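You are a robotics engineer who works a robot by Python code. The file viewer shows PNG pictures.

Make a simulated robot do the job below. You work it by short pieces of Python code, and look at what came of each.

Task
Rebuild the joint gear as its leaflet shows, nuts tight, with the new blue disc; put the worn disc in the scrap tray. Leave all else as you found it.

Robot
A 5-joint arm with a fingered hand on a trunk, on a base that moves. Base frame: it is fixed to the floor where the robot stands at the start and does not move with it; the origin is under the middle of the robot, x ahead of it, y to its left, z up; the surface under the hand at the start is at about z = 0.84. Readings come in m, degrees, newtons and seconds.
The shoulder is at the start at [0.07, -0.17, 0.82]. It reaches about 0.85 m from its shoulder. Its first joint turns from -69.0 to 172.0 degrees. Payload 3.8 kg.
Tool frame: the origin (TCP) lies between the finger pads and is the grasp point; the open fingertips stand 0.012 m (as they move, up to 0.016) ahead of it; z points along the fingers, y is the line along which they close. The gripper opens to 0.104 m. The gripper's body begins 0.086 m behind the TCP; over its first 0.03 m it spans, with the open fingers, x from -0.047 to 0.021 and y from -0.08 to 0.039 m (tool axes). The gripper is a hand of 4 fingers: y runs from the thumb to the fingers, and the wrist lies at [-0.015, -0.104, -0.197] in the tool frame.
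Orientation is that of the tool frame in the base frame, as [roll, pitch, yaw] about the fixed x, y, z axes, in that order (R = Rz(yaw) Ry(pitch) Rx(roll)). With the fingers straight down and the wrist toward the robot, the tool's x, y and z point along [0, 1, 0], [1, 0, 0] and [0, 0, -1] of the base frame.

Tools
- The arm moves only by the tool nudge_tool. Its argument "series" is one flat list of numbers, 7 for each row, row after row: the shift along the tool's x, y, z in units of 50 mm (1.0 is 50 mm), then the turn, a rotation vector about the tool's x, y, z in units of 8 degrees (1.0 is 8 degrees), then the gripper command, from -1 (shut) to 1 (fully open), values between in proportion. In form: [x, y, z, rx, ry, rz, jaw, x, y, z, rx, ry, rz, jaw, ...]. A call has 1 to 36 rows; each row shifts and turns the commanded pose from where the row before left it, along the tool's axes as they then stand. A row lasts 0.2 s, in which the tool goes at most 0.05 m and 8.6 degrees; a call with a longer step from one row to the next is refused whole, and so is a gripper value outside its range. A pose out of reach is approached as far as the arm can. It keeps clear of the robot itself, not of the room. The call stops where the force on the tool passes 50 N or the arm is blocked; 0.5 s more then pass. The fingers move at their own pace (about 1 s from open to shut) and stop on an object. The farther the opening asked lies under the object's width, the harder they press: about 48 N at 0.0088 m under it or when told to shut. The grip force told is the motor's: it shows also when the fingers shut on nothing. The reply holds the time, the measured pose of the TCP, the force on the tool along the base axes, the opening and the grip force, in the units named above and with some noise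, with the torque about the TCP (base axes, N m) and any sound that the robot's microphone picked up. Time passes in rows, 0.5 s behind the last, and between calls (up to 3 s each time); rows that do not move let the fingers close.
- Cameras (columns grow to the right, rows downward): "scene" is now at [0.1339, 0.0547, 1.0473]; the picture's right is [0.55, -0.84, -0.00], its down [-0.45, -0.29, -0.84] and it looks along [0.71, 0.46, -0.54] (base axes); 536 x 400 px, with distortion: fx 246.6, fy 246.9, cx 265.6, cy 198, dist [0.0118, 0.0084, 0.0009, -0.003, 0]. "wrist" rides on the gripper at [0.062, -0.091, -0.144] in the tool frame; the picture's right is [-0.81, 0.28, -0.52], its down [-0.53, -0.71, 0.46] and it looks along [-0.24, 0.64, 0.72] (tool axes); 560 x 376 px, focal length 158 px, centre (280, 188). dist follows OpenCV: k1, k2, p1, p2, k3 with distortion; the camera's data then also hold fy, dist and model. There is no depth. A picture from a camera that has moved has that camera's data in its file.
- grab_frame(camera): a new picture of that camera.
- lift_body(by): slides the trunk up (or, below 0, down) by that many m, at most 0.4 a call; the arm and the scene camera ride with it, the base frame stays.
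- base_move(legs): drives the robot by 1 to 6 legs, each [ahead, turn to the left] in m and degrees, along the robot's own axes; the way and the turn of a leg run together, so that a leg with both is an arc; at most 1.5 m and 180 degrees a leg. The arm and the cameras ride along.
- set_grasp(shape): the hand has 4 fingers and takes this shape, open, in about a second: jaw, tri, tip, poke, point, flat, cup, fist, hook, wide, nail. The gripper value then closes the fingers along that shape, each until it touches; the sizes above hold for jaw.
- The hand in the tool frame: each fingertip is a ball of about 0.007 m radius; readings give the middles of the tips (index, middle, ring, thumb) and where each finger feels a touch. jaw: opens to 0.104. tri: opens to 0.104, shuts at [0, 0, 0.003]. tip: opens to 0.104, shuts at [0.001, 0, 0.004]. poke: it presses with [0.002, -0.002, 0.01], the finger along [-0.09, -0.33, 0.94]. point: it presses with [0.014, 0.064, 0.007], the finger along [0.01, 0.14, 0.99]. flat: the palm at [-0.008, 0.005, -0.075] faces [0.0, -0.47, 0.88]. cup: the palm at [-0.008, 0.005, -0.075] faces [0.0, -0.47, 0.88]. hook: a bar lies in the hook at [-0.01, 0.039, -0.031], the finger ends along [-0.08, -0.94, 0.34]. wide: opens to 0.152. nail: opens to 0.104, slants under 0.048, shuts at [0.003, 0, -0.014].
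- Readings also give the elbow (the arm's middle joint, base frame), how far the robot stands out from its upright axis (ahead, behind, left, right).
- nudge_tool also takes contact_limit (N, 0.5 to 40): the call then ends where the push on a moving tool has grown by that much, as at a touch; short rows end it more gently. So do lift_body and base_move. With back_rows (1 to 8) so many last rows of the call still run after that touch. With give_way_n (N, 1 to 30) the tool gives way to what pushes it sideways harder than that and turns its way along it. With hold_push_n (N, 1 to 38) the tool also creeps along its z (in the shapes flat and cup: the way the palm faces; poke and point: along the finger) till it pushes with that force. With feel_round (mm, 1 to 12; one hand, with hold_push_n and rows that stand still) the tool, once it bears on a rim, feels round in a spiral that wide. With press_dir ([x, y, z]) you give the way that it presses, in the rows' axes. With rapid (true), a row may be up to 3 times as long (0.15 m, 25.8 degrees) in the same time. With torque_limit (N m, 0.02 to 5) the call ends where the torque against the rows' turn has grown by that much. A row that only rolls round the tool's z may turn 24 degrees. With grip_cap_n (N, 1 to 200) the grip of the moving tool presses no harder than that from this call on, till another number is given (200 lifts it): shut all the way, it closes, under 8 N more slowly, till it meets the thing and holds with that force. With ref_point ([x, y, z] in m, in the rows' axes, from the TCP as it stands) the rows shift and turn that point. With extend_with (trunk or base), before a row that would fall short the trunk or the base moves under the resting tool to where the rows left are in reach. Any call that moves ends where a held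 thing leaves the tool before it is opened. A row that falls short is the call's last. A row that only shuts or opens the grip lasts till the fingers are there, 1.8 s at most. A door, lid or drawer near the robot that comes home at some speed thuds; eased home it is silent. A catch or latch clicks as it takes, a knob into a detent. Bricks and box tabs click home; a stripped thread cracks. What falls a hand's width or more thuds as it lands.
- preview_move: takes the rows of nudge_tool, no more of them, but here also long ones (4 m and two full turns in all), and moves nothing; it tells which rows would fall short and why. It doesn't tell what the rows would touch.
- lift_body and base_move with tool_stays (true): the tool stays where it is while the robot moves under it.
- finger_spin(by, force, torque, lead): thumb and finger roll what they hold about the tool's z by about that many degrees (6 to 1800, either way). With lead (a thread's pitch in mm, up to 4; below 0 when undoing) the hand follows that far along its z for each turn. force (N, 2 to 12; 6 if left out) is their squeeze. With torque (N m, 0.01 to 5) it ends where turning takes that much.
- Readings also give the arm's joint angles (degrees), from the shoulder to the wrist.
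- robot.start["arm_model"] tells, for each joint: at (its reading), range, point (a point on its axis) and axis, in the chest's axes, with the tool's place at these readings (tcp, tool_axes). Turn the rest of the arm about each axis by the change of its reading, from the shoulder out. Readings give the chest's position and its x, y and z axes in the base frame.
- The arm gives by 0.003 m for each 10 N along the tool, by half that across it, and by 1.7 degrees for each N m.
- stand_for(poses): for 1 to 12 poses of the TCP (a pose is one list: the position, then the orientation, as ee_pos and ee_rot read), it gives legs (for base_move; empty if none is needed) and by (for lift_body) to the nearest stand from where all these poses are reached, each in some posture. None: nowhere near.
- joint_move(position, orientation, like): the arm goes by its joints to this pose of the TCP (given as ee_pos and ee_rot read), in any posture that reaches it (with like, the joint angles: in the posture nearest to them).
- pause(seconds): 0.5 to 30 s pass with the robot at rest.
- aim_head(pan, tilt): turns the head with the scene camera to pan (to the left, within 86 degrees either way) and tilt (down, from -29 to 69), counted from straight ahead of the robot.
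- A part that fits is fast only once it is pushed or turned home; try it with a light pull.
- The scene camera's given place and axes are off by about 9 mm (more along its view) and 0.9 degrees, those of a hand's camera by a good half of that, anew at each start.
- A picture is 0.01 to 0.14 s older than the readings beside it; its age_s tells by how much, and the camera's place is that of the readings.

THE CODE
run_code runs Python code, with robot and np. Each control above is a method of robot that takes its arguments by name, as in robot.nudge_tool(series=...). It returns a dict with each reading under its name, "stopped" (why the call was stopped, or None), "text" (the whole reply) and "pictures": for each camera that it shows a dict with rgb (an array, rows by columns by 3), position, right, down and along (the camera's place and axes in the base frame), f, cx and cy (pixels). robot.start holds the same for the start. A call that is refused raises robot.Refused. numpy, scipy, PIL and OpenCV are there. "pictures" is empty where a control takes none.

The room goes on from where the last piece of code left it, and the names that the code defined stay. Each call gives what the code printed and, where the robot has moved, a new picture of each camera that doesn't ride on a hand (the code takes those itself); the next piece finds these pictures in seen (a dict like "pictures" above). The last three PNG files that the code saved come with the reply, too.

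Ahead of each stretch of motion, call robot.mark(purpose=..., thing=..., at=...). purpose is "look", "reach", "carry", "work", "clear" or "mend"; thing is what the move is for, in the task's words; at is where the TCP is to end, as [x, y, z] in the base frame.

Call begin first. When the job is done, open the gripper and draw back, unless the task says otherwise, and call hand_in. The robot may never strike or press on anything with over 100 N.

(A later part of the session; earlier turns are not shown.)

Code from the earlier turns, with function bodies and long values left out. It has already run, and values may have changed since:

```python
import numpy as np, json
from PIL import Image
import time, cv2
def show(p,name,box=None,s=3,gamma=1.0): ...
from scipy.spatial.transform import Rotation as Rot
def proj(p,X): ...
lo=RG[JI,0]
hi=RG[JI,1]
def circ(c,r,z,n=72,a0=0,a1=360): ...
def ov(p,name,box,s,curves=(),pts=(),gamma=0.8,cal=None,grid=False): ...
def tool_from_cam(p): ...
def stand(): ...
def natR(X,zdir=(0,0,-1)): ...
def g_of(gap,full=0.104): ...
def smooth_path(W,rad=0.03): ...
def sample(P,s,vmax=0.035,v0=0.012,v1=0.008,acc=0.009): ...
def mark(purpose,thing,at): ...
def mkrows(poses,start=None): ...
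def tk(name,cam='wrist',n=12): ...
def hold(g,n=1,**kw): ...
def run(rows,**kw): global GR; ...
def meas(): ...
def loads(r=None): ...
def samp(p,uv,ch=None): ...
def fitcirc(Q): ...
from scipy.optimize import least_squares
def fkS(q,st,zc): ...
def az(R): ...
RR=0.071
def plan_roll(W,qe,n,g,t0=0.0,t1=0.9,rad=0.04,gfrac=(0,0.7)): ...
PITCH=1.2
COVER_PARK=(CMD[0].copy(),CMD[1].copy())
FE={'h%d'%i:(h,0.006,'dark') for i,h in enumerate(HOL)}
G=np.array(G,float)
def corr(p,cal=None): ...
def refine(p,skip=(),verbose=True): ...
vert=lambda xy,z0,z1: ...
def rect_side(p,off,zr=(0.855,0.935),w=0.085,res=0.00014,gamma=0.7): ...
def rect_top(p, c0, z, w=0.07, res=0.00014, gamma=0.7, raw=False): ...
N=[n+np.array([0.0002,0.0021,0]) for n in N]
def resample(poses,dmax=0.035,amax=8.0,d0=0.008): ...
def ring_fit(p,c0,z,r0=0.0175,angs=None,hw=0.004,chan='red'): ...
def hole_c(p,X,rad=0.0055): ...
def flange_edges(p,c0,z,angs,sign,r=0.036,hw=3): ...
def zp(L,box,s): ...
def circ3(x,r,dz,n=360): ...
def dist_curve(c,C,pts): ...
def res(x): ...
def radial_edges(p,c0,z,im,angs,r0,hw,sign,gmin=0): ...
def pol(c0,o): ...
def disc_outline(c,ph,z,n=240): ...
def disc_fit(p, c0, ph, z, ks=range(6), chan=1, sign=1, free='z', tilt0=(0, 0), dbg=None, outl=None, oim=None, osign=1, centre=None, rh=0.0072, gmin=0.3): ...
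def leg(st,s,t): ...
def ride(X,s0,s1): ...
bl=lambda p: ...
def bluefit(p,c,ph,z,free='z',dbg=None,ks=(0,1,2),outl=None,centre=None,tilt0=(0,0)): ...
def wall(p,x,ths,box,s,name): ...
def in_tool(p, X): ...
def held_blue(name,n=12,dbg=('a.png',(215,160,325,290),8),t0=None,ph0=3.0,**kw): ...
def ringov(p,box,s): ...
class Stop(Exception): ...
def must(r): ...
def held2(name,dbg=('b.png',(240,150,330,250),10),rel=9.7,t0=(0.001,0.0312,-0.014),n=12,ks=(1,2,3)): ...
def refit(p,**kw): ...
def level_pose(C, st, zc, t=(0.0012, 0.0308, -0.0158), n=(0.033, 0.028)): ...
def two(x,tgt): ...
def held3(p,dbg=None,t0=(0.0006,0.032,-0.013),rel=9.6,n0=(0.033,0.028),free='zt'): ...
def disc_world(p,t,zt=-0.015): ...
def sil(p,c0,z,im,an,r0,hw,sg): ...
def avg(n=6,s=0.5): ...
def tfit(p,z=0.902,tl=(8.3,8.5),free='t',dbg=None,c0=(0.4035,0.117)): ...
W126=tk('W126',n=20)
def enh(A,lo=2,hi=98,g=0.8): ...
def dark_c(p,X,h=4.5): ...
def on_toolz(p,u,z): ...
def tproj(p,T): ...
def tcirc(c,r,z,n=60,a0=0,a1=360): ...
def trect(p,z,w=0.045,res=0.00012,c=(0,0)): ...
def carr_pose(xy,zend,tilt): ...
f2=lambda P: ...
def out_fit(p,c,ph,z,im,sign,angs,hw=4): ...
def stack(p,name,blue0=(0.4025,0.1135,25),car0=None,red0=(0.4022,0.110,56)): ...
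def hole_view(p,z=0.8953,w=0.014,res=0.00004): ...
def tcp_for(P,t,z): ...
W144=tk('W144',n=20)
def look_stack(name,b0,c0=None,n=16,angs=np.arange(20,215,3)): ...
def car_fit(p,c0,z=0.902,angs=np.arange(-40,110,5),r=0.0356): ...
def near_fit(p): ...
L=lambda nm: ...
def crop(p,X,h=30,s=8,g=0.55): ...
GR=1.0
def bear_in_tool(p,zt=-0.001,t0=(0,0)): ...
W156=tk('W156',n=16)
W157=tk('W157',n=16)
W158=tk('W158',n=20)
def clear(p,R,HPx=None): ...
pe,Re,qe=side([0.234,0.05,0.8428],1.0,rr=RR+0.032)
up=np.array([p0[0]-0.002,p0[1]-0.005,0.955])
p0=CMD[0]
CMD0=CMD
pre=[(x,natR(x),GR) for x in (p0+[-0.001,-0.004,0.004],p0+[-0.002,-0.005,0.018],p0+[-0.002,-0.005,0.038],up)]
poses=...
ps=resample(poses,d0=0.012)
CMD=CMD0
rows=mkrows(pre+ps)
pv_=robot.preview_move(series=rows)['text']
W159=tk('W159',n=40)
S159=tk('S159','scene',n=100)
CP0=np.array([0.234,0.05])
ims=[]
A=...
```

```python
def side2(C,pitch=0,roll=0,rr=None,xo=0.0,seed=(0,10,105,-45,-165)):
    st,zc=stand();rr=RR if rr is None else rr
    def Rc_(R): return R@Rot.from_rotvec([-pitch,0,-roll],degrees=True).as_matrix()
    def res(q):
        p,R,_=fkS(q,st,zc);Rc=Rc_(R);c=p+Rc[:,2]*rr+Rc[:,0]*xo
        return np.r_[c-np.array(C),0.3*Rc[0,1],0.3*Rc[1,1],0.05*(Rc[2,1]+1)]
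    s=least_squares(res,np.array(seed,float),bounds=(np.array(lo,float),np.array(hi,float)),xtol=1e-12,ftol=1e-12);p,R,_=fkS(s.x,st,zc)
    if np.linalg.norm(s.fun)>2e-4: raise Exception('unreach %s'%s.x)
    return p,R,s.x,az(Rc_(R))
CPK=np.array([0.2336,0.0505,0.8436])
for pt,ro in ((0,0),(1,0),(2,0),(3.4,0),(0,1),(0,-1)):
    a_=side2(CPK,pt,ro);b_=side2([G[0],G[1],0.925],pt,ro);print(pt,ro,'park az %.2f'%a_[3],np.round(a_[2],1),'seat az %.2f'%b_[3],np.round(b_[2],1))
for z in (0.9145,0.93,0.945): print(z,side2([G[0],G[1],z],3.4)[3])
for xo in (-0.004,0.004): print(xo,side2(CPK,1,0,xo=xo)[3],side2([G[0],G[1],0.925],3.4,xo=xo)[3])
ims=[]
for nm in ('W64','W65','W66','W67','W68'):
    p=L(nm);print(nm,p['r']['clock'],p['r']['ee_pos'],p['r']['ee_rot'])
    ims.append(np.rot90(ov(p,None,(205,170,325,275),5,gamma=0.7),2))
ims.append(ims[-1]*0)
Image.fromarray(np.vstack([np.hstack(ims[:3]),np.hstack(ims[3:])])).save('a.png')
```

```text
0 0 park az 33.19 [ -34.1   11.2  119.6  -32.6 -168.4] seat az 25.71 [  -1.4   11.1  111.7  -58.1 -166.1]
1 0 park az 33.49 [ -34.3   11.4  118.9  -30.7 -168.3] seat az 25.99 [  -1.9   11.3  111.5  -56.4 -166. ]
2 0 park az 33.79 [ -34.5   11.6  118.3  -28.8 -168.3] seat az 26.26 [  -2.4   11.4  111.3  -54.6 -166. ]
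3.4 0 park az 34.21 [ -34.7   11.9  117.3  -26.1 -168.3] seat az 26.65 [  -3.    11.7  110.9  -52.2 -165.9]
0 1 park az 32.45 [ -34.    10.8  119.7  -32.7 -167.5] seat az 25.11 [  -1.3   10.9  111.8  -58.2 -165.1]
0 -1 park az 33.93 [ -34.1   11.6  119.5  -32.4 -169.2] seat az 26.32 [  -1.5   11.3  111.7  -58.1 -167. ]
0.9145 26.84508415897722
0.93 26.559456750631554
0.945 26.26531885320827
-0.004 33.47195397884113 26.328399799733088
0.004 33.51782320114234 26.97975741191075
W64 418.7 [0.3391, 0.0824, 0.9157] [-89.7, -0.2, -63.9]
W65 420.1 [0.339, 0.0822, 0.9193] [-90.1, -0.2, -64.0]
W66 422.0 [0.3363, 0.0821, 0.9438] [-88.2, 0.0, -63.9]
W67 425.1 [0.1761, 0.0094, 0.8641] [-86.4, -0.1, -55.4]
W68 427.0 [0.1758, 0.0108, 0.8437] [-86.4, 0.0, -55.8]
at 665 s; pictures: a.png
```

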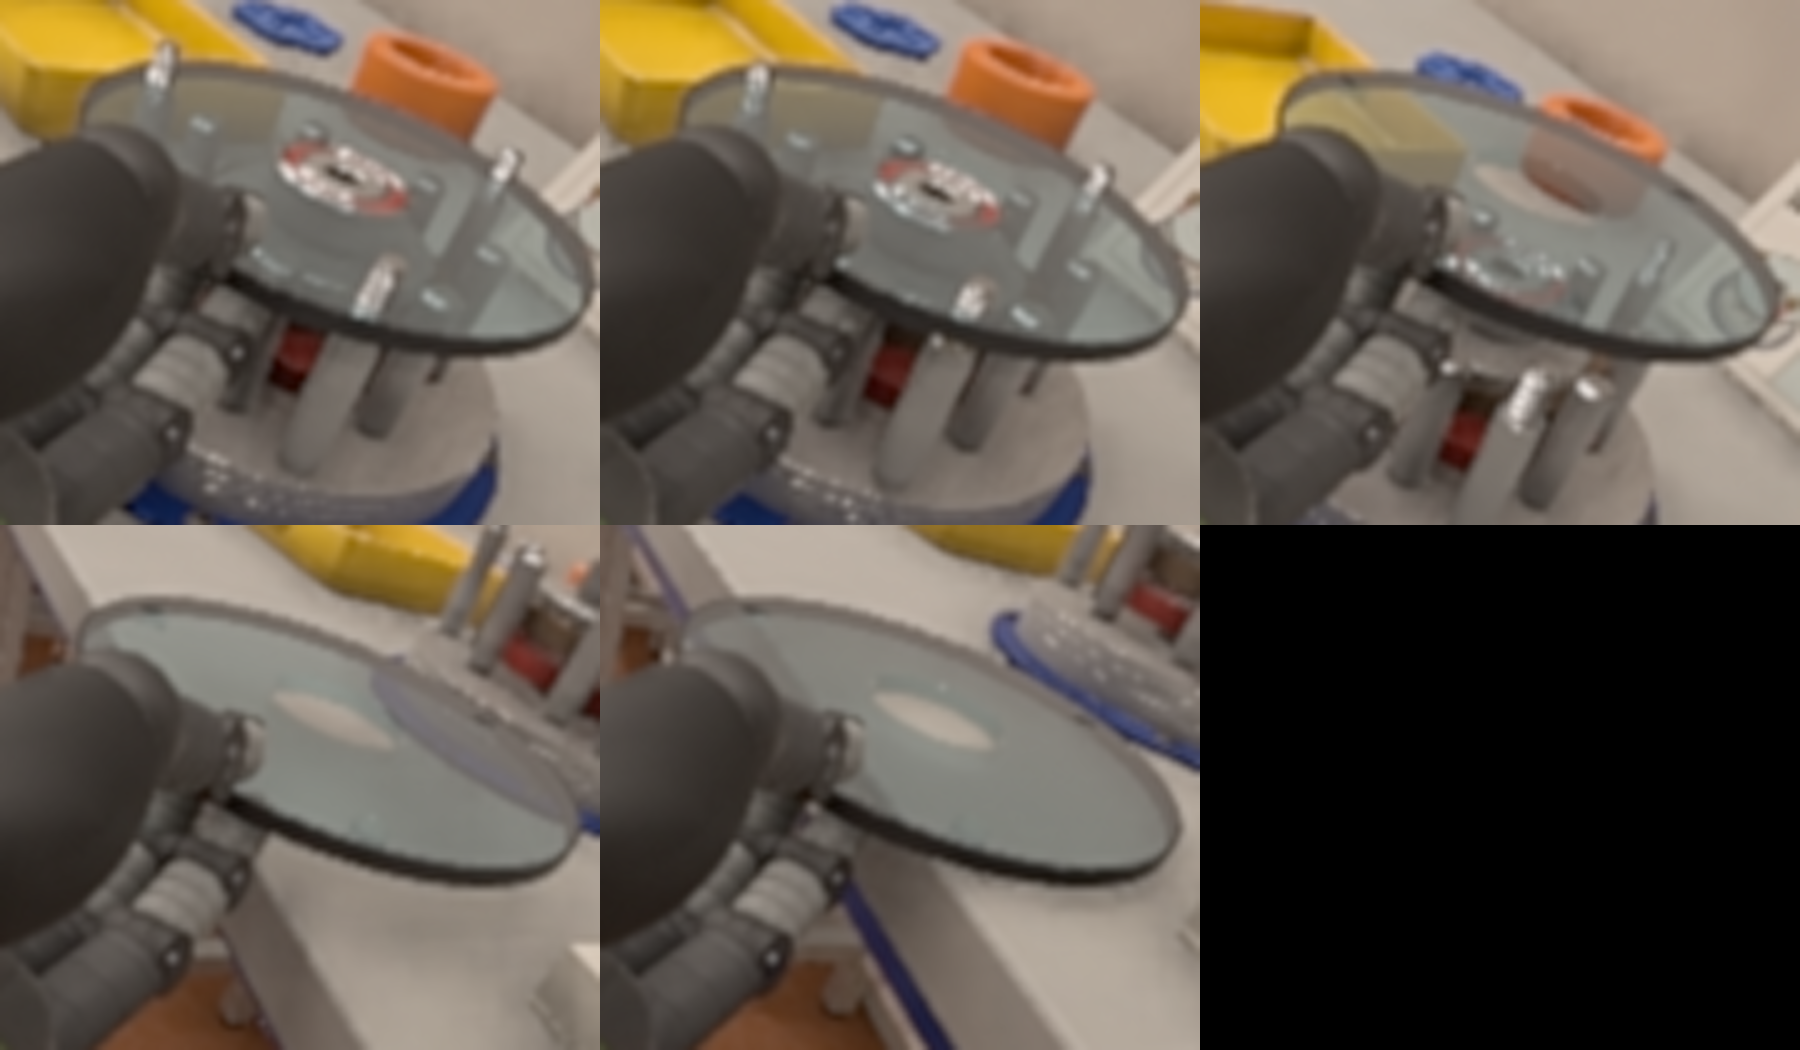

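```python
XO=-0.003;CPK=np.array([0.2336,0.0505,0.8428])
poses=[]
for rr,pt,xo,gp in ((RR+0.026,1.6,-0.001,0.026),(RR+0.018,2.3,-0.002,0.023),(RR+0.010,2.9,XO,0.02),(RR+0.004,3.4,XO,0.018),(RR,3.4,XO,0.017)):
    p,R,q,a_=side2(CPK,pt,0,rr=rr,xo=xo);poses.append((p,R,g_of(gp)))
print(p,a_)
r=must(run(mkrows(poses),contact_limit=4))
W160=tk('W160',n=20)
r=hold(-1,2,grip_cap_n=40);loads()
W161=tk('W161',n=30);S161=tk('S161','scene',n=40)
Image.fromarray(np.hstack([np.rot90(ov(p,None,(205,170,325,275),5,gamma=0.7),2) for p in (L('W68'),W160,W161)])).save('a.png')
print([az(tool_from_cam(p)[1]) for p in (W160,W161)])
```

```text
[0.1766 0.0081 0.8428] 34.22741947483851
t 666.6 pos [0.1755, 0.0083, 0.8436] rot [-86.7, 0.1, -56.0] F [0.9, 0.1, 0.3] M [0.02, 0.0, -0.02] gap 0.0179 grip 0.2 stopped: None
    joint angles: [-34.8, 12.2, 0.0, 117.3, 0.0, -26.2, -167.9]
    joints allow a turn about the tool's z of: [0.0, 0.0]
    chest position: [-0.2734, -0.0112, 1.2939]
    meas [0.1763 0.008  0.8433] [-86.7    0.05 -55.89] | cmd [0.1766 0.0081 0.8428] [-86.6    0.   -55.77] kept 
    tips [[0.0098, 0.016, 0.0042], [-0.0095, 0.0162, 0.0037], [-0.0248, -0.0066, -0.0553], [0.0004, -0.0167, 0.0017]]
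t 668.1 pos [0.1755, 0.0083, 0.8435] rot [-86.8, 0.0, -55.8] F [0.4, -0.5, -0.9] M [-0.09, 0.03, 0.0] gap 0.0002 grip 40.2 stopped: None
    mean force: [-0.19, 0.03, 0.13]
    touch: [[0.0078, 0.0025, 0.0038], [-0.0083, 0.0038, 0.0035], -, [0.0006, -0.003, 0.0019]]
    joint angles: [-34.8, 12.2, 0.0, 117.4, 0.0, -26.5, -167.9]
    joints allow a turn about the tool's z of: [0.0, 0.0]
    chest position: [-0.2734, -0.0112, 1.2939]
    meas [0.176  0.0081 0.8434] [-86.85   0.02 -55.81] | cmd [0.1766 0.0081 0.8428] [-86.6    0.   -55.77] kept 
    tips [[0.0088, 0.0064, 0.0036], [-0.0074, 0.0067, 0.0033], [-0.025, -0.0073, -0.0612], [-0.0005, -0.007, 0.0009]]
    tool F [-0.13 -0.14 -0.13] tool M [-0.075 -0.003 -0.057]
[np.float64(34.15406234627101), np.float64(34.2246437086992)]
at 668 s; pictures: scene, a.png
```

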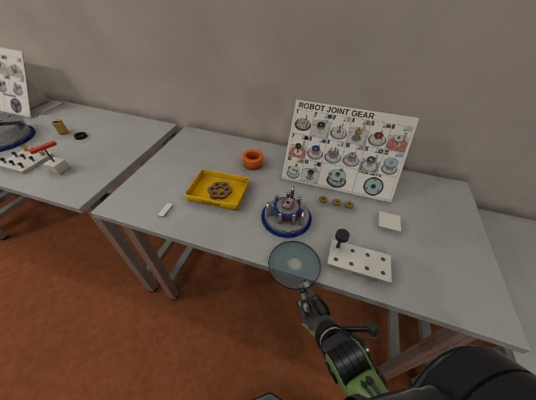

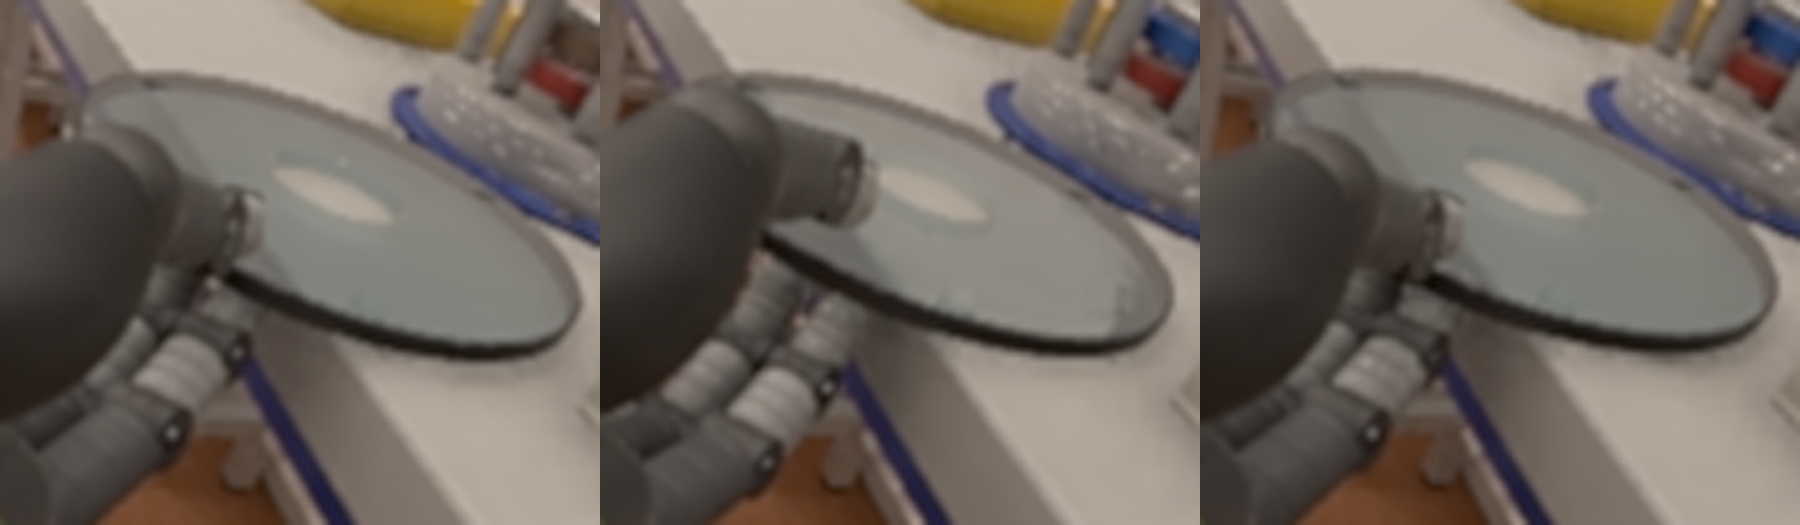

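```python
def plan_side2(W,pitch,roll=0,g=-1,rad=0.03,**kw):
    global SC,PITCH,ROLL
    Pp,s=smooth_path([SC]+list(W),rad);X=sample(Pp,s,**kw);n=len(X);poses=[]
    for i,x in enumerate(X):
        f=min(1,(i+1)/(0.6*n));p,R,q,a_=side2(x,PITCH+(pitch-PITCH)*f,ROLL+(roll-ROLL)*f,xo=XO);poses.append((p,R,g))
    SC=np.array(W[-1],float);PITCH=pitch;ROLL=roll;print('   end q',np.round(q,1),'az %.2f'%a_)
    return mkrows(poses)
SC=CPK.copy();PITCH=3.4;ROLL=0
mark('carry','clear cover',side2([G[0],G[1],0.9145],0,xo=XO)[0])
rows=plan_side2([[0.2336,0.0505,0.90],[0.25,0.057,0.948],[G[0]-0.001,G[1]-0.0005,0.948],[G[0]-0.001,G[1]-0.0005,0.942]],3.2,vmax=0.018,rad=0.02)
print(len(rows)//7)
r=must(run(rows));r,T=avg(2)
W162=tk('W162',n=40);S162=tk('S162','scene',n=80)
Image.fromarray(np.hstack([np.rot90(ov(p,None,(205,150,325,275),6,gamma=0.7),2) for p in (L('W66'),W162)])).save('a.png')
A=enh(rect_top(S162,G,0.945,w=0.1,res=0.00022,raw=True),2,99.5,1.0).copy();n=int(0.1/0.00022);cv2.circle(A,(n,n),int(0.077/0.00022),(0,255,0),1);cv2.circle(A,(n,n),int(0.021/0.00022),(0,255,0),1)
Image.fromarray(A).save('b.png')
```

```text
end q [  -2.4   12.4  113.8  -56.1 -165.1] az 26.02
16
t 671.7 pos [0.3395, 0.0805, 0.9423] rot [-86.9, -0.2, -63.7] F [0.1, -0.4, -0.5] M [-0.04, 0.08, -0.01] gap 0.0001 grip 40.2 stopped: None
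    touch: [[0.0078, 0.003, 0.0044], [-0.0074, 0.004, 0.0043], -, [0.0005, -0.0026, 0.002]]
    joint angles: [-2.3, 12.2, 0.0, 114.1, 0.0, -56.5, -165.5]
    joints allow a turn about the tool's z of: [0.0, 0.0]
    chest position: [-0.2733, -0.0112, 1.2939]
    meas [0.3397 0.0804 0.9423] [-86.9   -0.18 -63.76] | cmd [0.339  0.0799 0.942 ] [-86.8    0.   -63.98] kept 
    tips [[0.0088, 0.0064, 0.0036], [-0.0074, 0.0067, 0.0033], [-0.0256, -0.005, -0.0647], [-0.0005, -0.007, 0.0009]]
F [-0.11 -0.02 -1.29] toolF [-0.03  1.28 -0.18] toolM [-0.083  0.015  0.001] pos [0.3392 0.0804 0.9425]
at 673 s; pictures: scene, a.png, b.png
```

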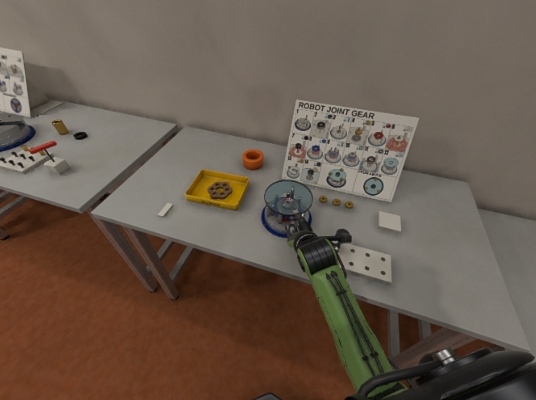

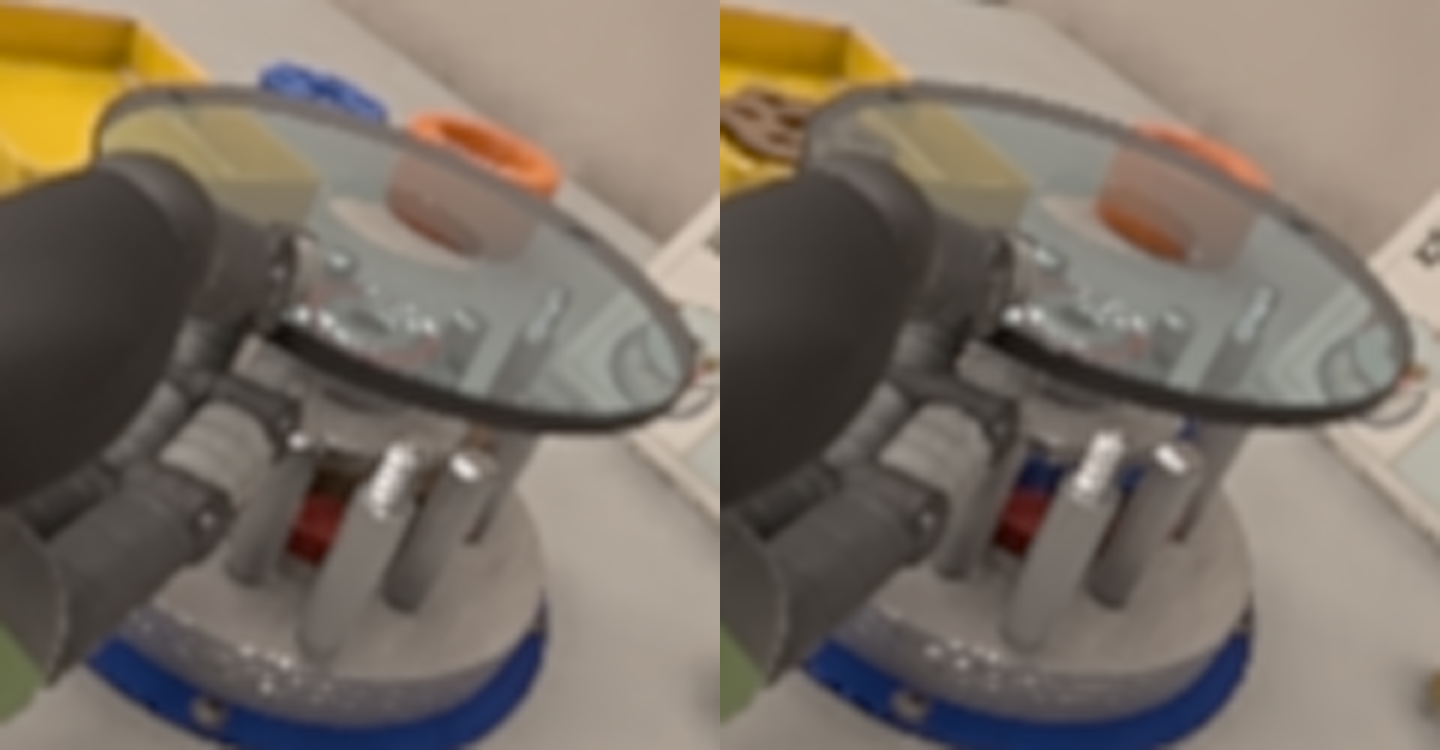

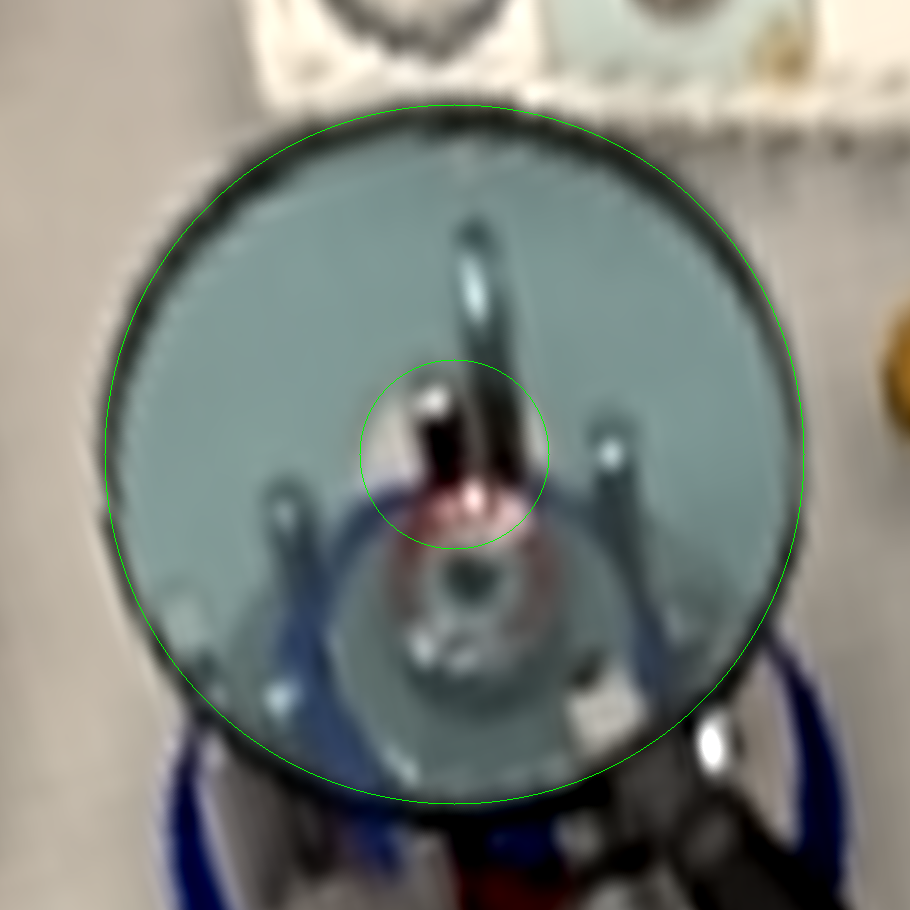

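```python
def band(p,x,angs,hw=3.2,r=0.077):
    c=corr(p);im=p['rgb'].mean(2)
    u=proj(c,cring(x,angs,r));t=proj(c,cring(x,angs+1.,r))-u;n=np.c_[-t[:,1],t[:,0]];n/=np.linalg.norm(n,axis=1)[:,None]
    s=np.arange(-hw,hw+.01,0.1);E=[];w=[]
    for ui,ni in zip(u,n):
        v=samp(p,ui+s[:,None]*ni,im);g=np.gradient(v);m=np.argmin(v[8:-8])+8
        a_=np.argmin(g[max(m-25,0):m+1])+max(m-25,0);b_=np.argmax(g[m:m+26])+m
        E.append(ui+ni*(s[a_]+s[b_])/2);w.append(min(-g[a_],g[b_]))
    return np.array(E),n,np.array(w)>0.35
def cring(x,a,r=0.077):
    Rr=Rot.from_rotvec([x[3],x[4],0],degrees=True).as_matrix();a=np.radians(a);return x[:3]+(Rr@np.c_[r*np.cos(a),r*np.sin(a),0*a].T).T
AW=np.r_[np.arange(-140,-70,3),np.arange(-50,-10,3),np.arange(8,108,3)].astype(float);AS=np.r_[np.arange(-100,135,4)].astype(float)
def cover2(pw,ps=None,x0=None,rs=0.077,pinch=True,verbose=True):
    a,R=tool_from_cam(pw);dp=pw.get('dp',np.zeros(6));pin=a+dp[:3]+R@np.array([0,0.0003,0.003])
    x=np.array(x0,float)
    for it in range(4):
        B=[(pw,AW,0.077,*band(pw,x,AW,4.2 if it==0 else 3.2))]+([(ps,AS,rs,*band(ps,x,AS,2.6,rs))] if ps is not None else [])
        def res(y):
            e=[(((proj(corr(p),cring(y,A,r))-E)*n).sum(1))[ok]/0.2 for p,A,r,E,n,ok in B]
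            nz=Rot.from_rotvec([y[3],y[4],0],degrees=True).apply([0,0,1.])
            return np.concatenate(e+([[(pin-y[:3])@nz/0.00005]] if pinch else []))
        f=least_squares(res,x,loss='soft_l1',x_scale=[.001,.001,.001,1,1]);x=f.x
    t=in_tool(pw,x[:3]);nz=R.T@Rot.from_rotvec([x[3],x[4],0],degrees=True).apply([0,0,1.])
    if verbose: print('   cover',np.round(x,4),'tool',np.round(t,4),'sag %.2f roll %.2f'%(np.degrees(nz[2]),np.degrees(nz[0])),'rms %.2f'%np.std(f.fun),[int(b[-1].sum()) for b in B])
    return x
for nm in ('W63','W64','W65','W66'):
    p=L(nm);refine(p,skip=tuple(FE));print(nm);cover2(p,None,[G[0],G[1],0.9145+(0.028 if nm=='W66' else 0),0,0],pinch=nm!='W63')
for p in (W160,W161):
    refine(p,skip=tuple(FE));cover2(p,None,[0.2336,0.0505,0.8436,0,0],pinch=p is W161)
refine(W162,skip=tuple(FE));refine(S162,skip=('n0','n1','n2') and ());x1=cover2(W162,None,[G[0],G[1],0.943,0,0]);x2=cover2(W162,S162,[G[0],G[1],0.943,0,0],rs=0.0765)
refine(S161);refine(S159);cover2(W161,S161,[0.2336,0.0505,0.8436,0,0],rs=0.0765);cover2(W160,S159,[0.2336,0.0505,0.8436,0,0],rs=0.0765,pinch=False)
```

```text
refine 4 0 [-0.42  0.99 -0.22 -0.32 -0.62 -0.91] rms 0.81
W63
   cover [ 0.403   0.1163  0.9137 -0.2286 -0.3571] tool [-0.0021  0.0007  0.074 ] sag -0.02 roll -0.24 rms 1.17 [59]
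   refine 0 0 [0. 0. 0. 0. 0. 0.] rms 0.0
W64
   cover [ 0.4017  0.1142  0.9148 -0.5468 -0.7547] tool [-0.0024  0.      0.0714] sag -0.26 roll -0.60 rms 1.00 [61]
   refine 1 0 [-0.08  0.12 -0.04 -0.09 -0.13 -0.18] rms 0.16
W65
   cover [ 0.4009  0.1153  0.9185 -0.5749  1.2393] tool [-0.0025  0.0017  0.0713] sag 1.15 roll 0.19 rms 1.84 [60]
   refine 2 0 [-0.32  1.21 -0.11 -0.47 -0.46 -0.87] rms 0.98
W66
   cover [ 0.4004  0.1165  0.9426 -0.2108  1.4068] tool [-0.0032  0.0039  0.0719] sag 3.03 roll 0.47 rms 2.29 [70]
   refine 5 0 [-0.14 -0.03 -0.69  0.59 -0.77 -0.14] rms 0.6
   cover [ 0.235   0.051   0.8417 -0.4077 -0.4703] tool [-0.0051  0.0051  0.0728] sag 3.17 roll -0.60 rms 4.16 [69]
   refine 10 0 [-0.82  0.1  -1.07 -0.15 -1.75 -1.03] rms 0.97
   cover [ 0.2298  0.0505  0.844  -0.25   -1.6821] tool [-0.0059  0.0025  0.0692] sag 1.94 roll -1.18 rms 2.84 [64]
   refine 0 0 [0. 0. 0. 0. 0. 0.] rms 0.0
   refine 12 10 [-0.03 -0.06 -0.03  0.24 -0.23  0.39] rms 0.33
   cover [ 0.4008  0.1146  0.9427 -0.2362 -1.2802] tool [-0.0053  0.0027  0.0699] sag 2.00 roll -0.61 rms 1.03 [72]
   cover [ 0.401   0.1147  0.9426 -0.2087 -1.2396] tool [-0.0052  0.0028  0.0701] sag 2.03 roll -0.57 rms 0.86 [72, 59]
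   refine 14 11 [-0.07 -0.08  0.01  0.15 -0.21  0.49] rms 0.38
   refine 17 11 [-0.02 -0.08 -0.    0.1  -0.15  0.58] rms 0.35
   cover [ 0.2314  0.051   0.8438 -0.1142 -1.5064] tool [-0.0053  0.0028  0.0707] sag 2.00 roll -0.96 rms 2.38 [63, 56]
   cover [ 0.2339  0.0507  0.8419 -0.4385 -0.2971] tool [-0.0054  0.0048  0.0718] sag 3.33 roll -0.53 rms 3.40 [70, 56]
at 673 s; pictures: none, as the robot has not moved
```

```python
tgt=SC+[0.0012,-0.0003,0];tgt[2]=0.9355
r=must(run(plan_side2([tgt],2.4,vmax=0.004,v0=0.002,v1=0.002),contact_limit=3))
W163=tk('W163',n=30);S163=tk('S163','scene',n=60);refine(S163)
x=cover2(W163,S163,[G[0],G[1],0.936,0,0],rs=0.0765);print(az(meas()[1]))
Image.fromarray(np.rot90(ov(W163,None,(205,150,325,275),8,curves=[circ(x[:2]+0.0669*np.array([np.cos(a),np.sin(a)]),0.0052,x[2]+0.003,20) for a in np.radians([-2.45,117.55,237.55])],gamma=0.7),2)).save('a.png')
```

```text
end q [  -2.2   12.2  112.9  -56.1 -165.1] az 25.84
t 673.6 pos [0.3406, 0.0805, 0.9363] rot [-87.7, 0.1, -64.1] F [-0.5, 0.3, -0.9] M [-0.07, 0.13, 0.03] gap 0.0002 grip 39.6 stopped: None
    touch: [[0.0079, 0.0033, 0.0048], [-0.0081, 0.0031, 0.0037], -, [-0.0002, -0.003, 0.0017]]
    joint angles: [-2.1, 12.0, 0.0, 113.1, 0.0, -56.5, -165.4]
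    joints allow a turn about the tool's z of: [0.0, 0.0]
    chest position: [-0.2732, -0.0112, 1.2939]
    meas [0.3404 0.0803 0.936 ] [-87.69   0.07 -64.1 ] | cmd [0.34   0.0798 0.9355] [-87.6    0.   -64.16] kept 
    tips [[0.0088, 0.0064, 0.0036], [-0.0074, 0.0067, 0.0033], [-0.0251, -0.0047, -0.0658], [-0.0005, -0.007, 0.0009]]
   refine 12 10 [-0.05 -0.06 -0.    0.26 -0.16  0.39] rms 0.32
   cover [ 0.4019  0.1146  0.9352 -0.1138 -0.2185] tool [-0.0055  0.003   0.0707] sag 2.16 roll -0.33 rms 1.50 [72, 59]
25.898568785726628
at 674 s; pictures: scene, a.png
```

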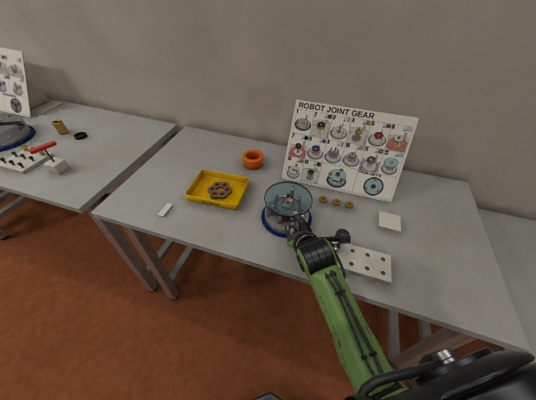

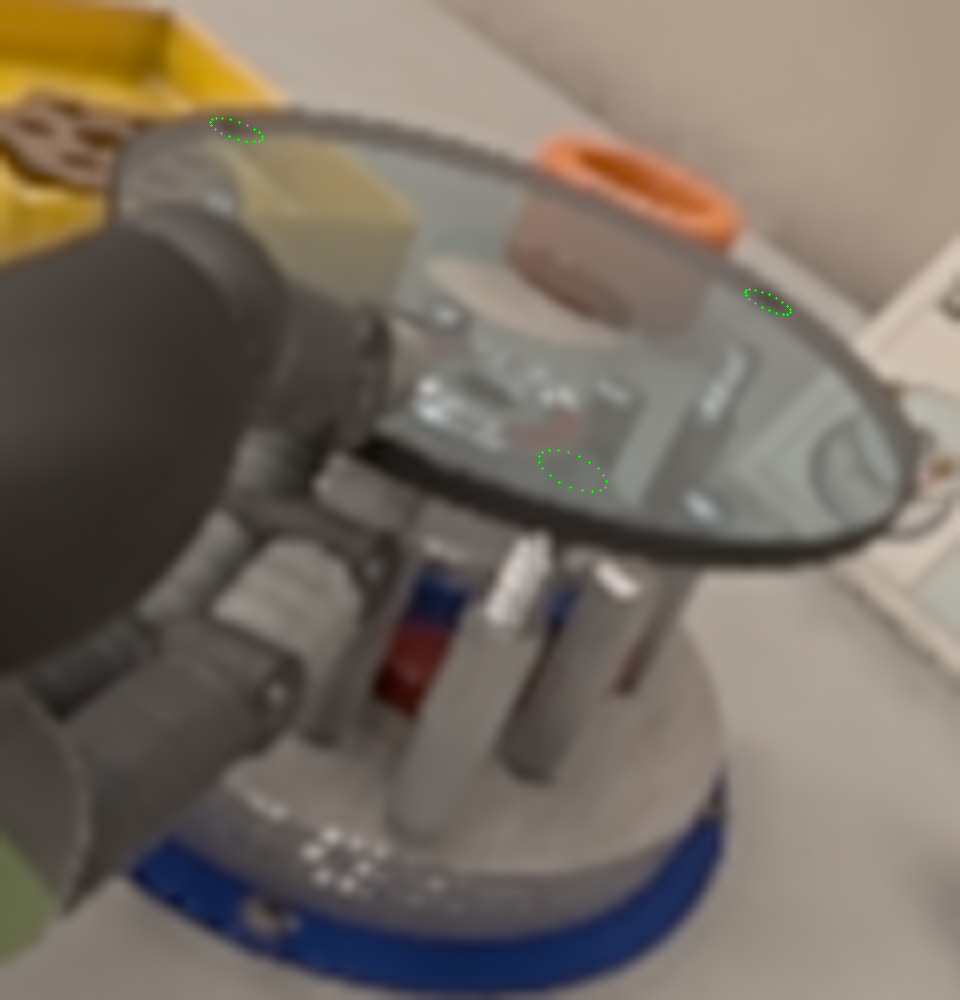

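```python
tgt=SC+[0.0004,-0.0002,0];tgt[2]=0.9235
r=run(plan_side2([tgt],2.4,vmax=0.002,v0=0.002,v1=0.002),contact_limit=2.5);r,T=avg(2)
W164=tk('W164',n=20);S164=tk('S164','scene',n=30);refine(S164)
x=cover2(W164,S164,[G[0],G[1],CMD[0][2],0,0],rs=0.0765)
Image.fromarray(np.rot90(ov(W164,None,(205,150,325,275),8,gamma=0.7),2)).save('a.png')
```

```text
end q [  -2.7   12.   110.9  -53.6 -165.3] az 26.05
t 675.3 pos [0.3412, 0.0784, 0.9243] rot [-87.6, 0.1, -63.8] F [0.1, 0.8, -1.3] M [-0.01, 0.08, 0.0] gap 0.0002 grip 40.4 stopped: None
    touch: [[0.0075, 0.0028, 0.0039], [-0.0075, 0.0023, 0.0033], -, [-0.0009, -0.0029, 0.0018]]
    joint angles: [-2.6, 11.8, 0.0, 111.1, 0.0, -53.9, -165.5]
    joints allow a turn about the tool's z of: [0.0, 0.0]
    chest position: [-0.2732, -0.0111, 1.2939]
    meas [0.3412 0.0791 0.9242] [-87.64   0.11 -63.86] | cmd [0.3406 0.0793 0.9235] [-87.6    0.   -63.95] kept 
    tips [[0.0088, 0.0064, 0.0036], [-0.0074, 0.0067, 0.0033], [-0.0251, -0.0047, -0.0658], [-0.0005, -0.007, 0.0009]]
F [ 0.    0.03 -1.14] toolF [-0.03  1.14 -0.03] toolM [-0.09   0.005  0.01 ] pos [0.3409 0.0783 0.9241]
   refine 12 10 [-0.04 -0.07 -0.02  0.22 -0.21  0.42] rms 0.32
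   cover [0.4029 0.1139 0.9233 0.364  0.186 ] tool [-0.0059  0.0032  0.0709] sag 2.27 roll 0.29 rms 1.07 [64, 59]
at 676 s; pictures: scene, a.png
```

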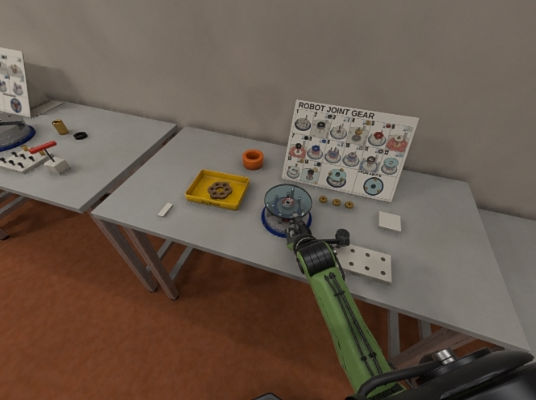

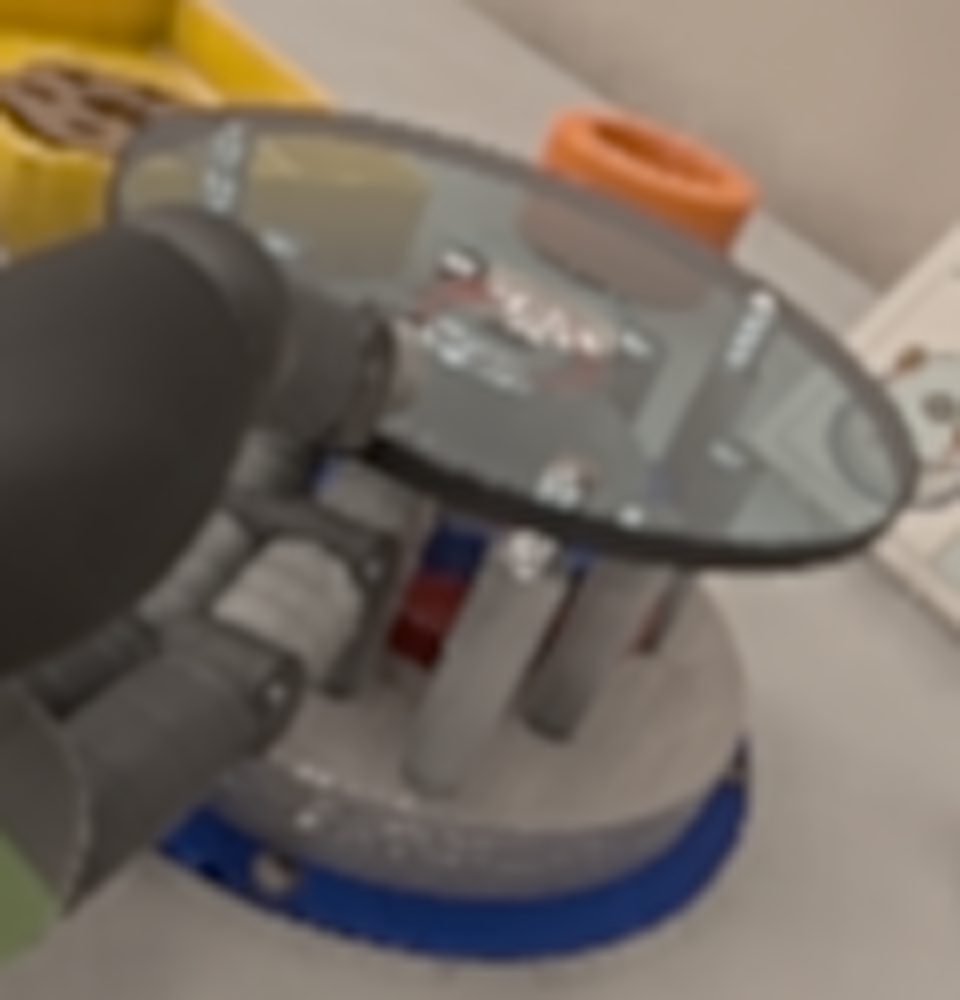

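```python
tgt=SC+[-0.0004,0.0003,0];tgt[2]=0.9130
r=run(plan_side2([tgt],1.9,vmax=0.0015,v0=0.0015,v1=0.001),contact_limit=3);r,T=avg(2)
W165=tk('W165',n=20);S165=tk('S165','scene',n=30);refine(S165)
x=cover2(W165,S165,[G[0],G[1],CMD[0][2],0,0],rs=0.0765)
Image.fromarray(np.hstack([np.rot90(ov(p,None,(205,150,325,275),6,gamma=0.7),2) for p in (L('W64'),W165)])).save('a.png')
```

```text
end q [  -2.9   11.7  109.3  -52.3 -165.6] az 26.15
t 678.7 pos [0.3413, 0.0795, 0.9173] rot [-87.7, 0.1, -63.7] F [0.3, 0.6, 0.6] M [0.01, 0.01, 0.0] gap 0.0 grip 40.1 stopped: stopped in row 8: the force on the tool changed by as much as was asked; the commanded pose now lies on the row's line, as far along as the tool got
    touch: [[0.0092, 0.0028, 0.0046], [-0.0089, 0.0019, 0.0043], -, [-0.0004, -0.0036, 0.0034]]
    joint angles: [-2.9, 11.7, 0.0, 109.9, 0.0, -52.4, -165.5]
    joints allow a turn about the tool's z of: [0.0, 0.0]
    chest position: [-0.2735, -0.011, 1.2939]
    stopped in row 8: the force on the tool changed by as much as was asked; the commanded pose now lies on the row's line, as far along as the tool got
    meas [0.3409 0.0794 0.9169] [-87.68   0.16 -63.78] | cmd [0.3403 0.0794 0.916 ] [-88.03  -0.02 -63.87] read 
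    tips [[0.0084, 0.0066, 0.0038], [-0.009, 0.0063, 0.0036], [-0.0251, -0.0047, -0.0658], [-0.0005, -0.007, 0.0009]]
F [0.18 0.66 0.54] toolF [-0.51 -0.52  0.47] toolM [ 0.031 -0.015 -0.004] pos [0.3411 0.0796 0.9173]
   refine 12 10 [-0.05 -0.06 -0.01  0.33 -0.2   0.32] rms 0.3
   cover [ 0.4017  0.1132  0.9229  3.3423 -4.6217] tool [-0.0052 -0.0037  0.0705] sag -3.35 roll 0.75 rms 0.85 [68, 59]
at 680 s; pictures: scene, a.png
```

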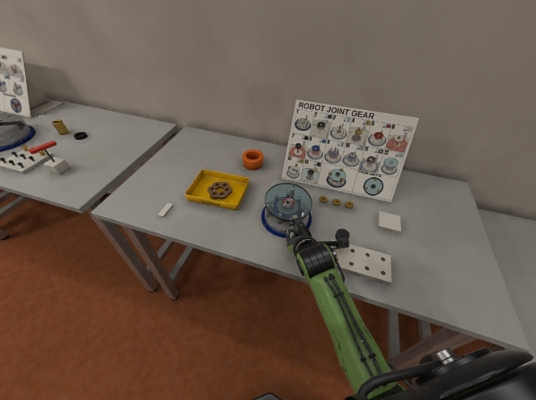

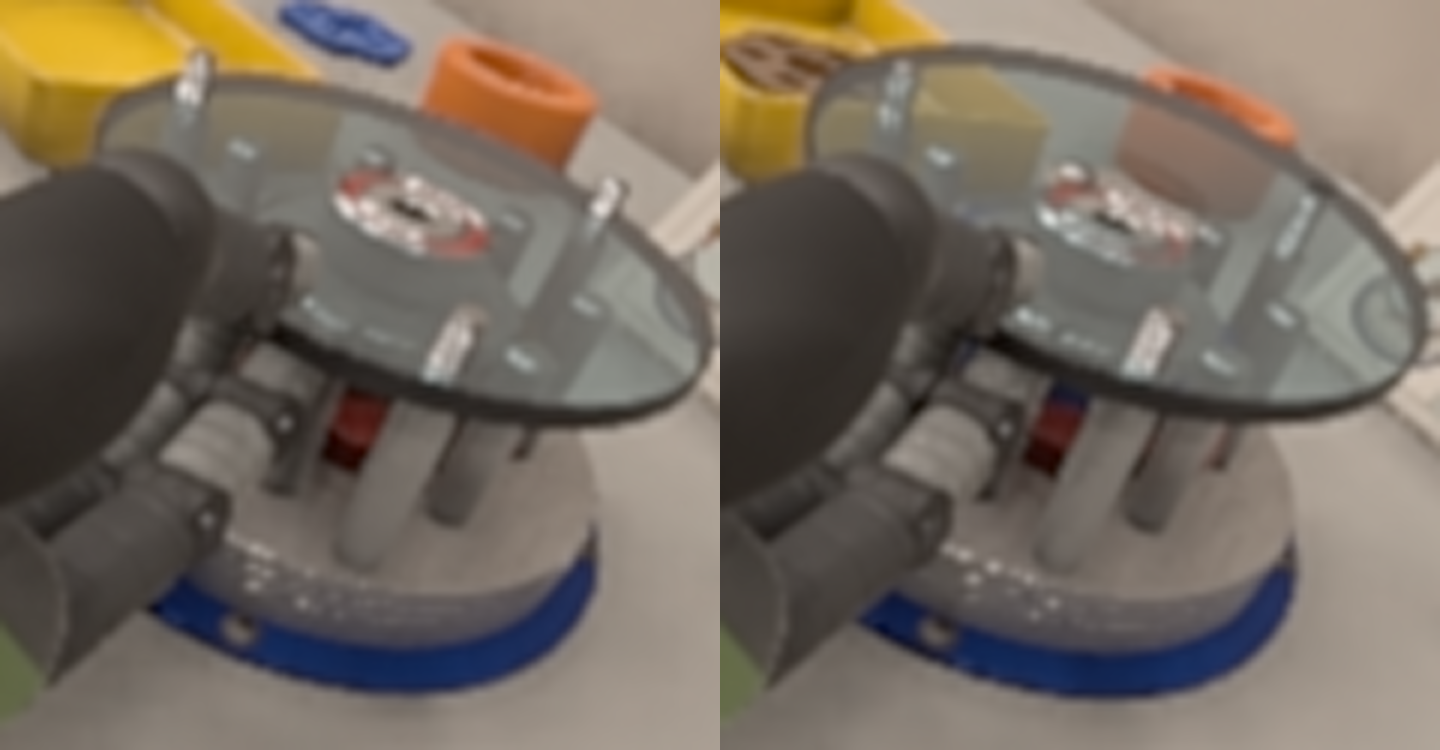

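```python
R=CMD[1];p0=CMD[0];d=np.array([-0.00125,-0.0006,0])
mark('work','clear cover',p0+d)
r=run(mkrows([(p0+d*k/3+[0,0,0.0005*k],R,-1) for k in (1,2,3)]),contact_limit=5);r,T=avg(2)
W166=tk('W166',n=20);S166=tk('S166','scene',n=30);refine(S166)
x=cover2(W166,S166,[G[0],G[1],0.921,2,-3],rs=0.0765)
Image.fromarray(np.hstack([np.rot90(ov(p,None,(205,150,325,275),6,gamma=0.7),2) for p in (W165,W166)])).save('a.png')
```

```text
t 680.6 pos [0.3406, 0.0796, 0.9192] rot [-87.8, 0.1, -63.8] F [1.7, 0.7, 0.0] M [-0.01, 0.05, 0.01] gap 0.0 grip 40.2 stopped: None
    touch: [[0.009, 0.0031, 0.0036], [-0.0091, 0.003, 0.0041], -, [0.0006, -0.0029, 0.0025]]
    joint angles: [-3.0, 11.7, 0.0, 110.3, 0.0, -52.8, -165.6]
    joints allow a turn about the tool's z of: [0.0, 0.0]
    chest position: [-0.273, -0.0109, 1.2939]
    meas [0.3405 0.0793 0.9184] [-87.77   0.16 -63.8 ] | cmd [0.3391 0.0788 0.9175] [-88.03  -0.02 -63.87] kept 
    tips [[0.0084, 0.0066, 0.0038], [-0.009, 0.0063, 0.0036], [-0.0251, -0.0047, -0.0658], [-0.0005, -0.007, 0.0009]]
F [ 1.52  0.82 -0.66] toolF [-0.07  0.72  1.71] toolM [-0.06  -0.006 -0.032] pos [0.3405 0.0797 0.9191]
   refine 12 10 [-0.05 -0.05 -0.01  0.23 -0.22  0.39] rms 0.33
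   cover [ 0.4015  0.1129  0.9232  2.4937 -3.7788] tool [-0.0055 -0.0024  0.0696] sag -2.28 roll 0.30 rms 1.19 [69, 59]
at 682 s; pictures: scene, a.png
```

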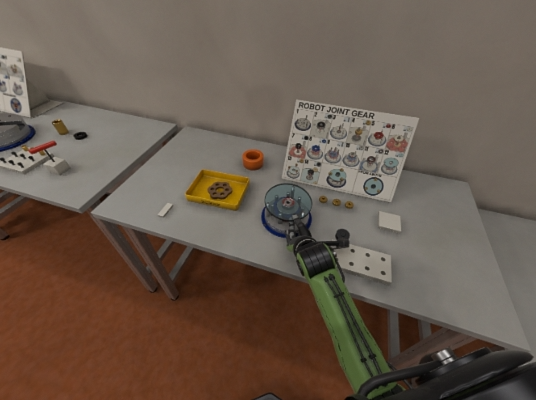

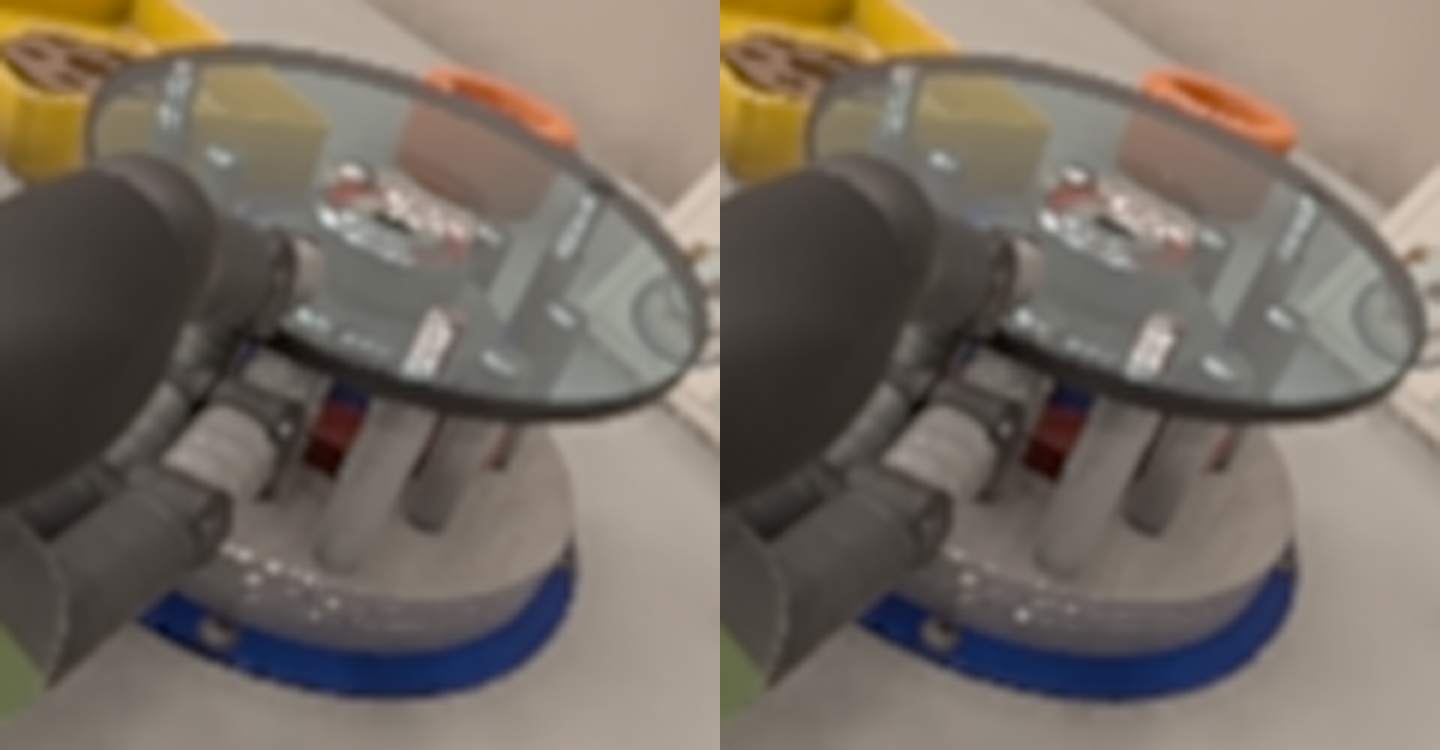

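```python
R=CMD[1];p0=CMD[0];d=np.array([-0.0002,0.0017,-0.0008])
r=run(mkrows([(p0+d*k/3,R,-1) for k in (1,2,3)]),contact_limit=6);r,T=avg(2)
W167=tk('W167',n=20);S167=tk('S167','scene',n=30);refine(S167)
x=cover2(W167,S167,[G[0],G[1],0.919,1,-2],rs=0.0765)
Image.fromarray(np.hstack([np.rot90(ov(p,None,(205,150,325,275),6,gamma=0.7),2) for p in (W166,W167)])).save('a.png')
```

```text
t 682.4 pos [0.3404, 0.0803, 0.9174] rot [-87.9, 0.2, -63.7] F [1.2, 0.1, 0.0] M [-0.04, 0.0, 0.02] gap 0.0 grip 40.1 stopped: None
    touch: [[0.0088, 0.0023, 0.0044], [-0.0081, 0.0033, 0.0039], -, [0.0002, -0.0034, 0.0031]]
    joint angles: [-2.8, 11.5, 0.0, 110.1, 0.0, -52.9, -165.8]
    joints allow a turn about the tool's z of: [0.0, 0.0]
    chest position: [-0.2733, -0.0114, 1.2939]
    meas [0.3403 0.0806 0.9171] [-87.91   0.16 -63.75] | cmd [0.3389 0.0805 0.9167] [-88.03  -0.02 -63.87] kept 
    tips [[0.0084, 0.0066, 0.0038], [-0.0083, 0.0073, 0.004], [-0.0251, -0.0047, -0.0658], [-0.0005, -0.007, 0.0009]]
F [ 1.16 -0.57  0.33] toolF [ 1.03 -0.3   0.8 ] toolM [-0.042 -0.031 -0.017] pos [0.3404 0.0804 0.9174]
   refine 12 10 [-0.02 -0.08 -0.01  0.23 -0.13  0.5 ] rms 0.36
   cover [ 0.4021  0.1147  0.9215  1.9172 -4.3034] tool [-0.0045 -0.0028  0.0704] sag -2.67 roll -0.32 rms 1.44 [70, 59]
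at 683 s; pictures: scene, a.png
```

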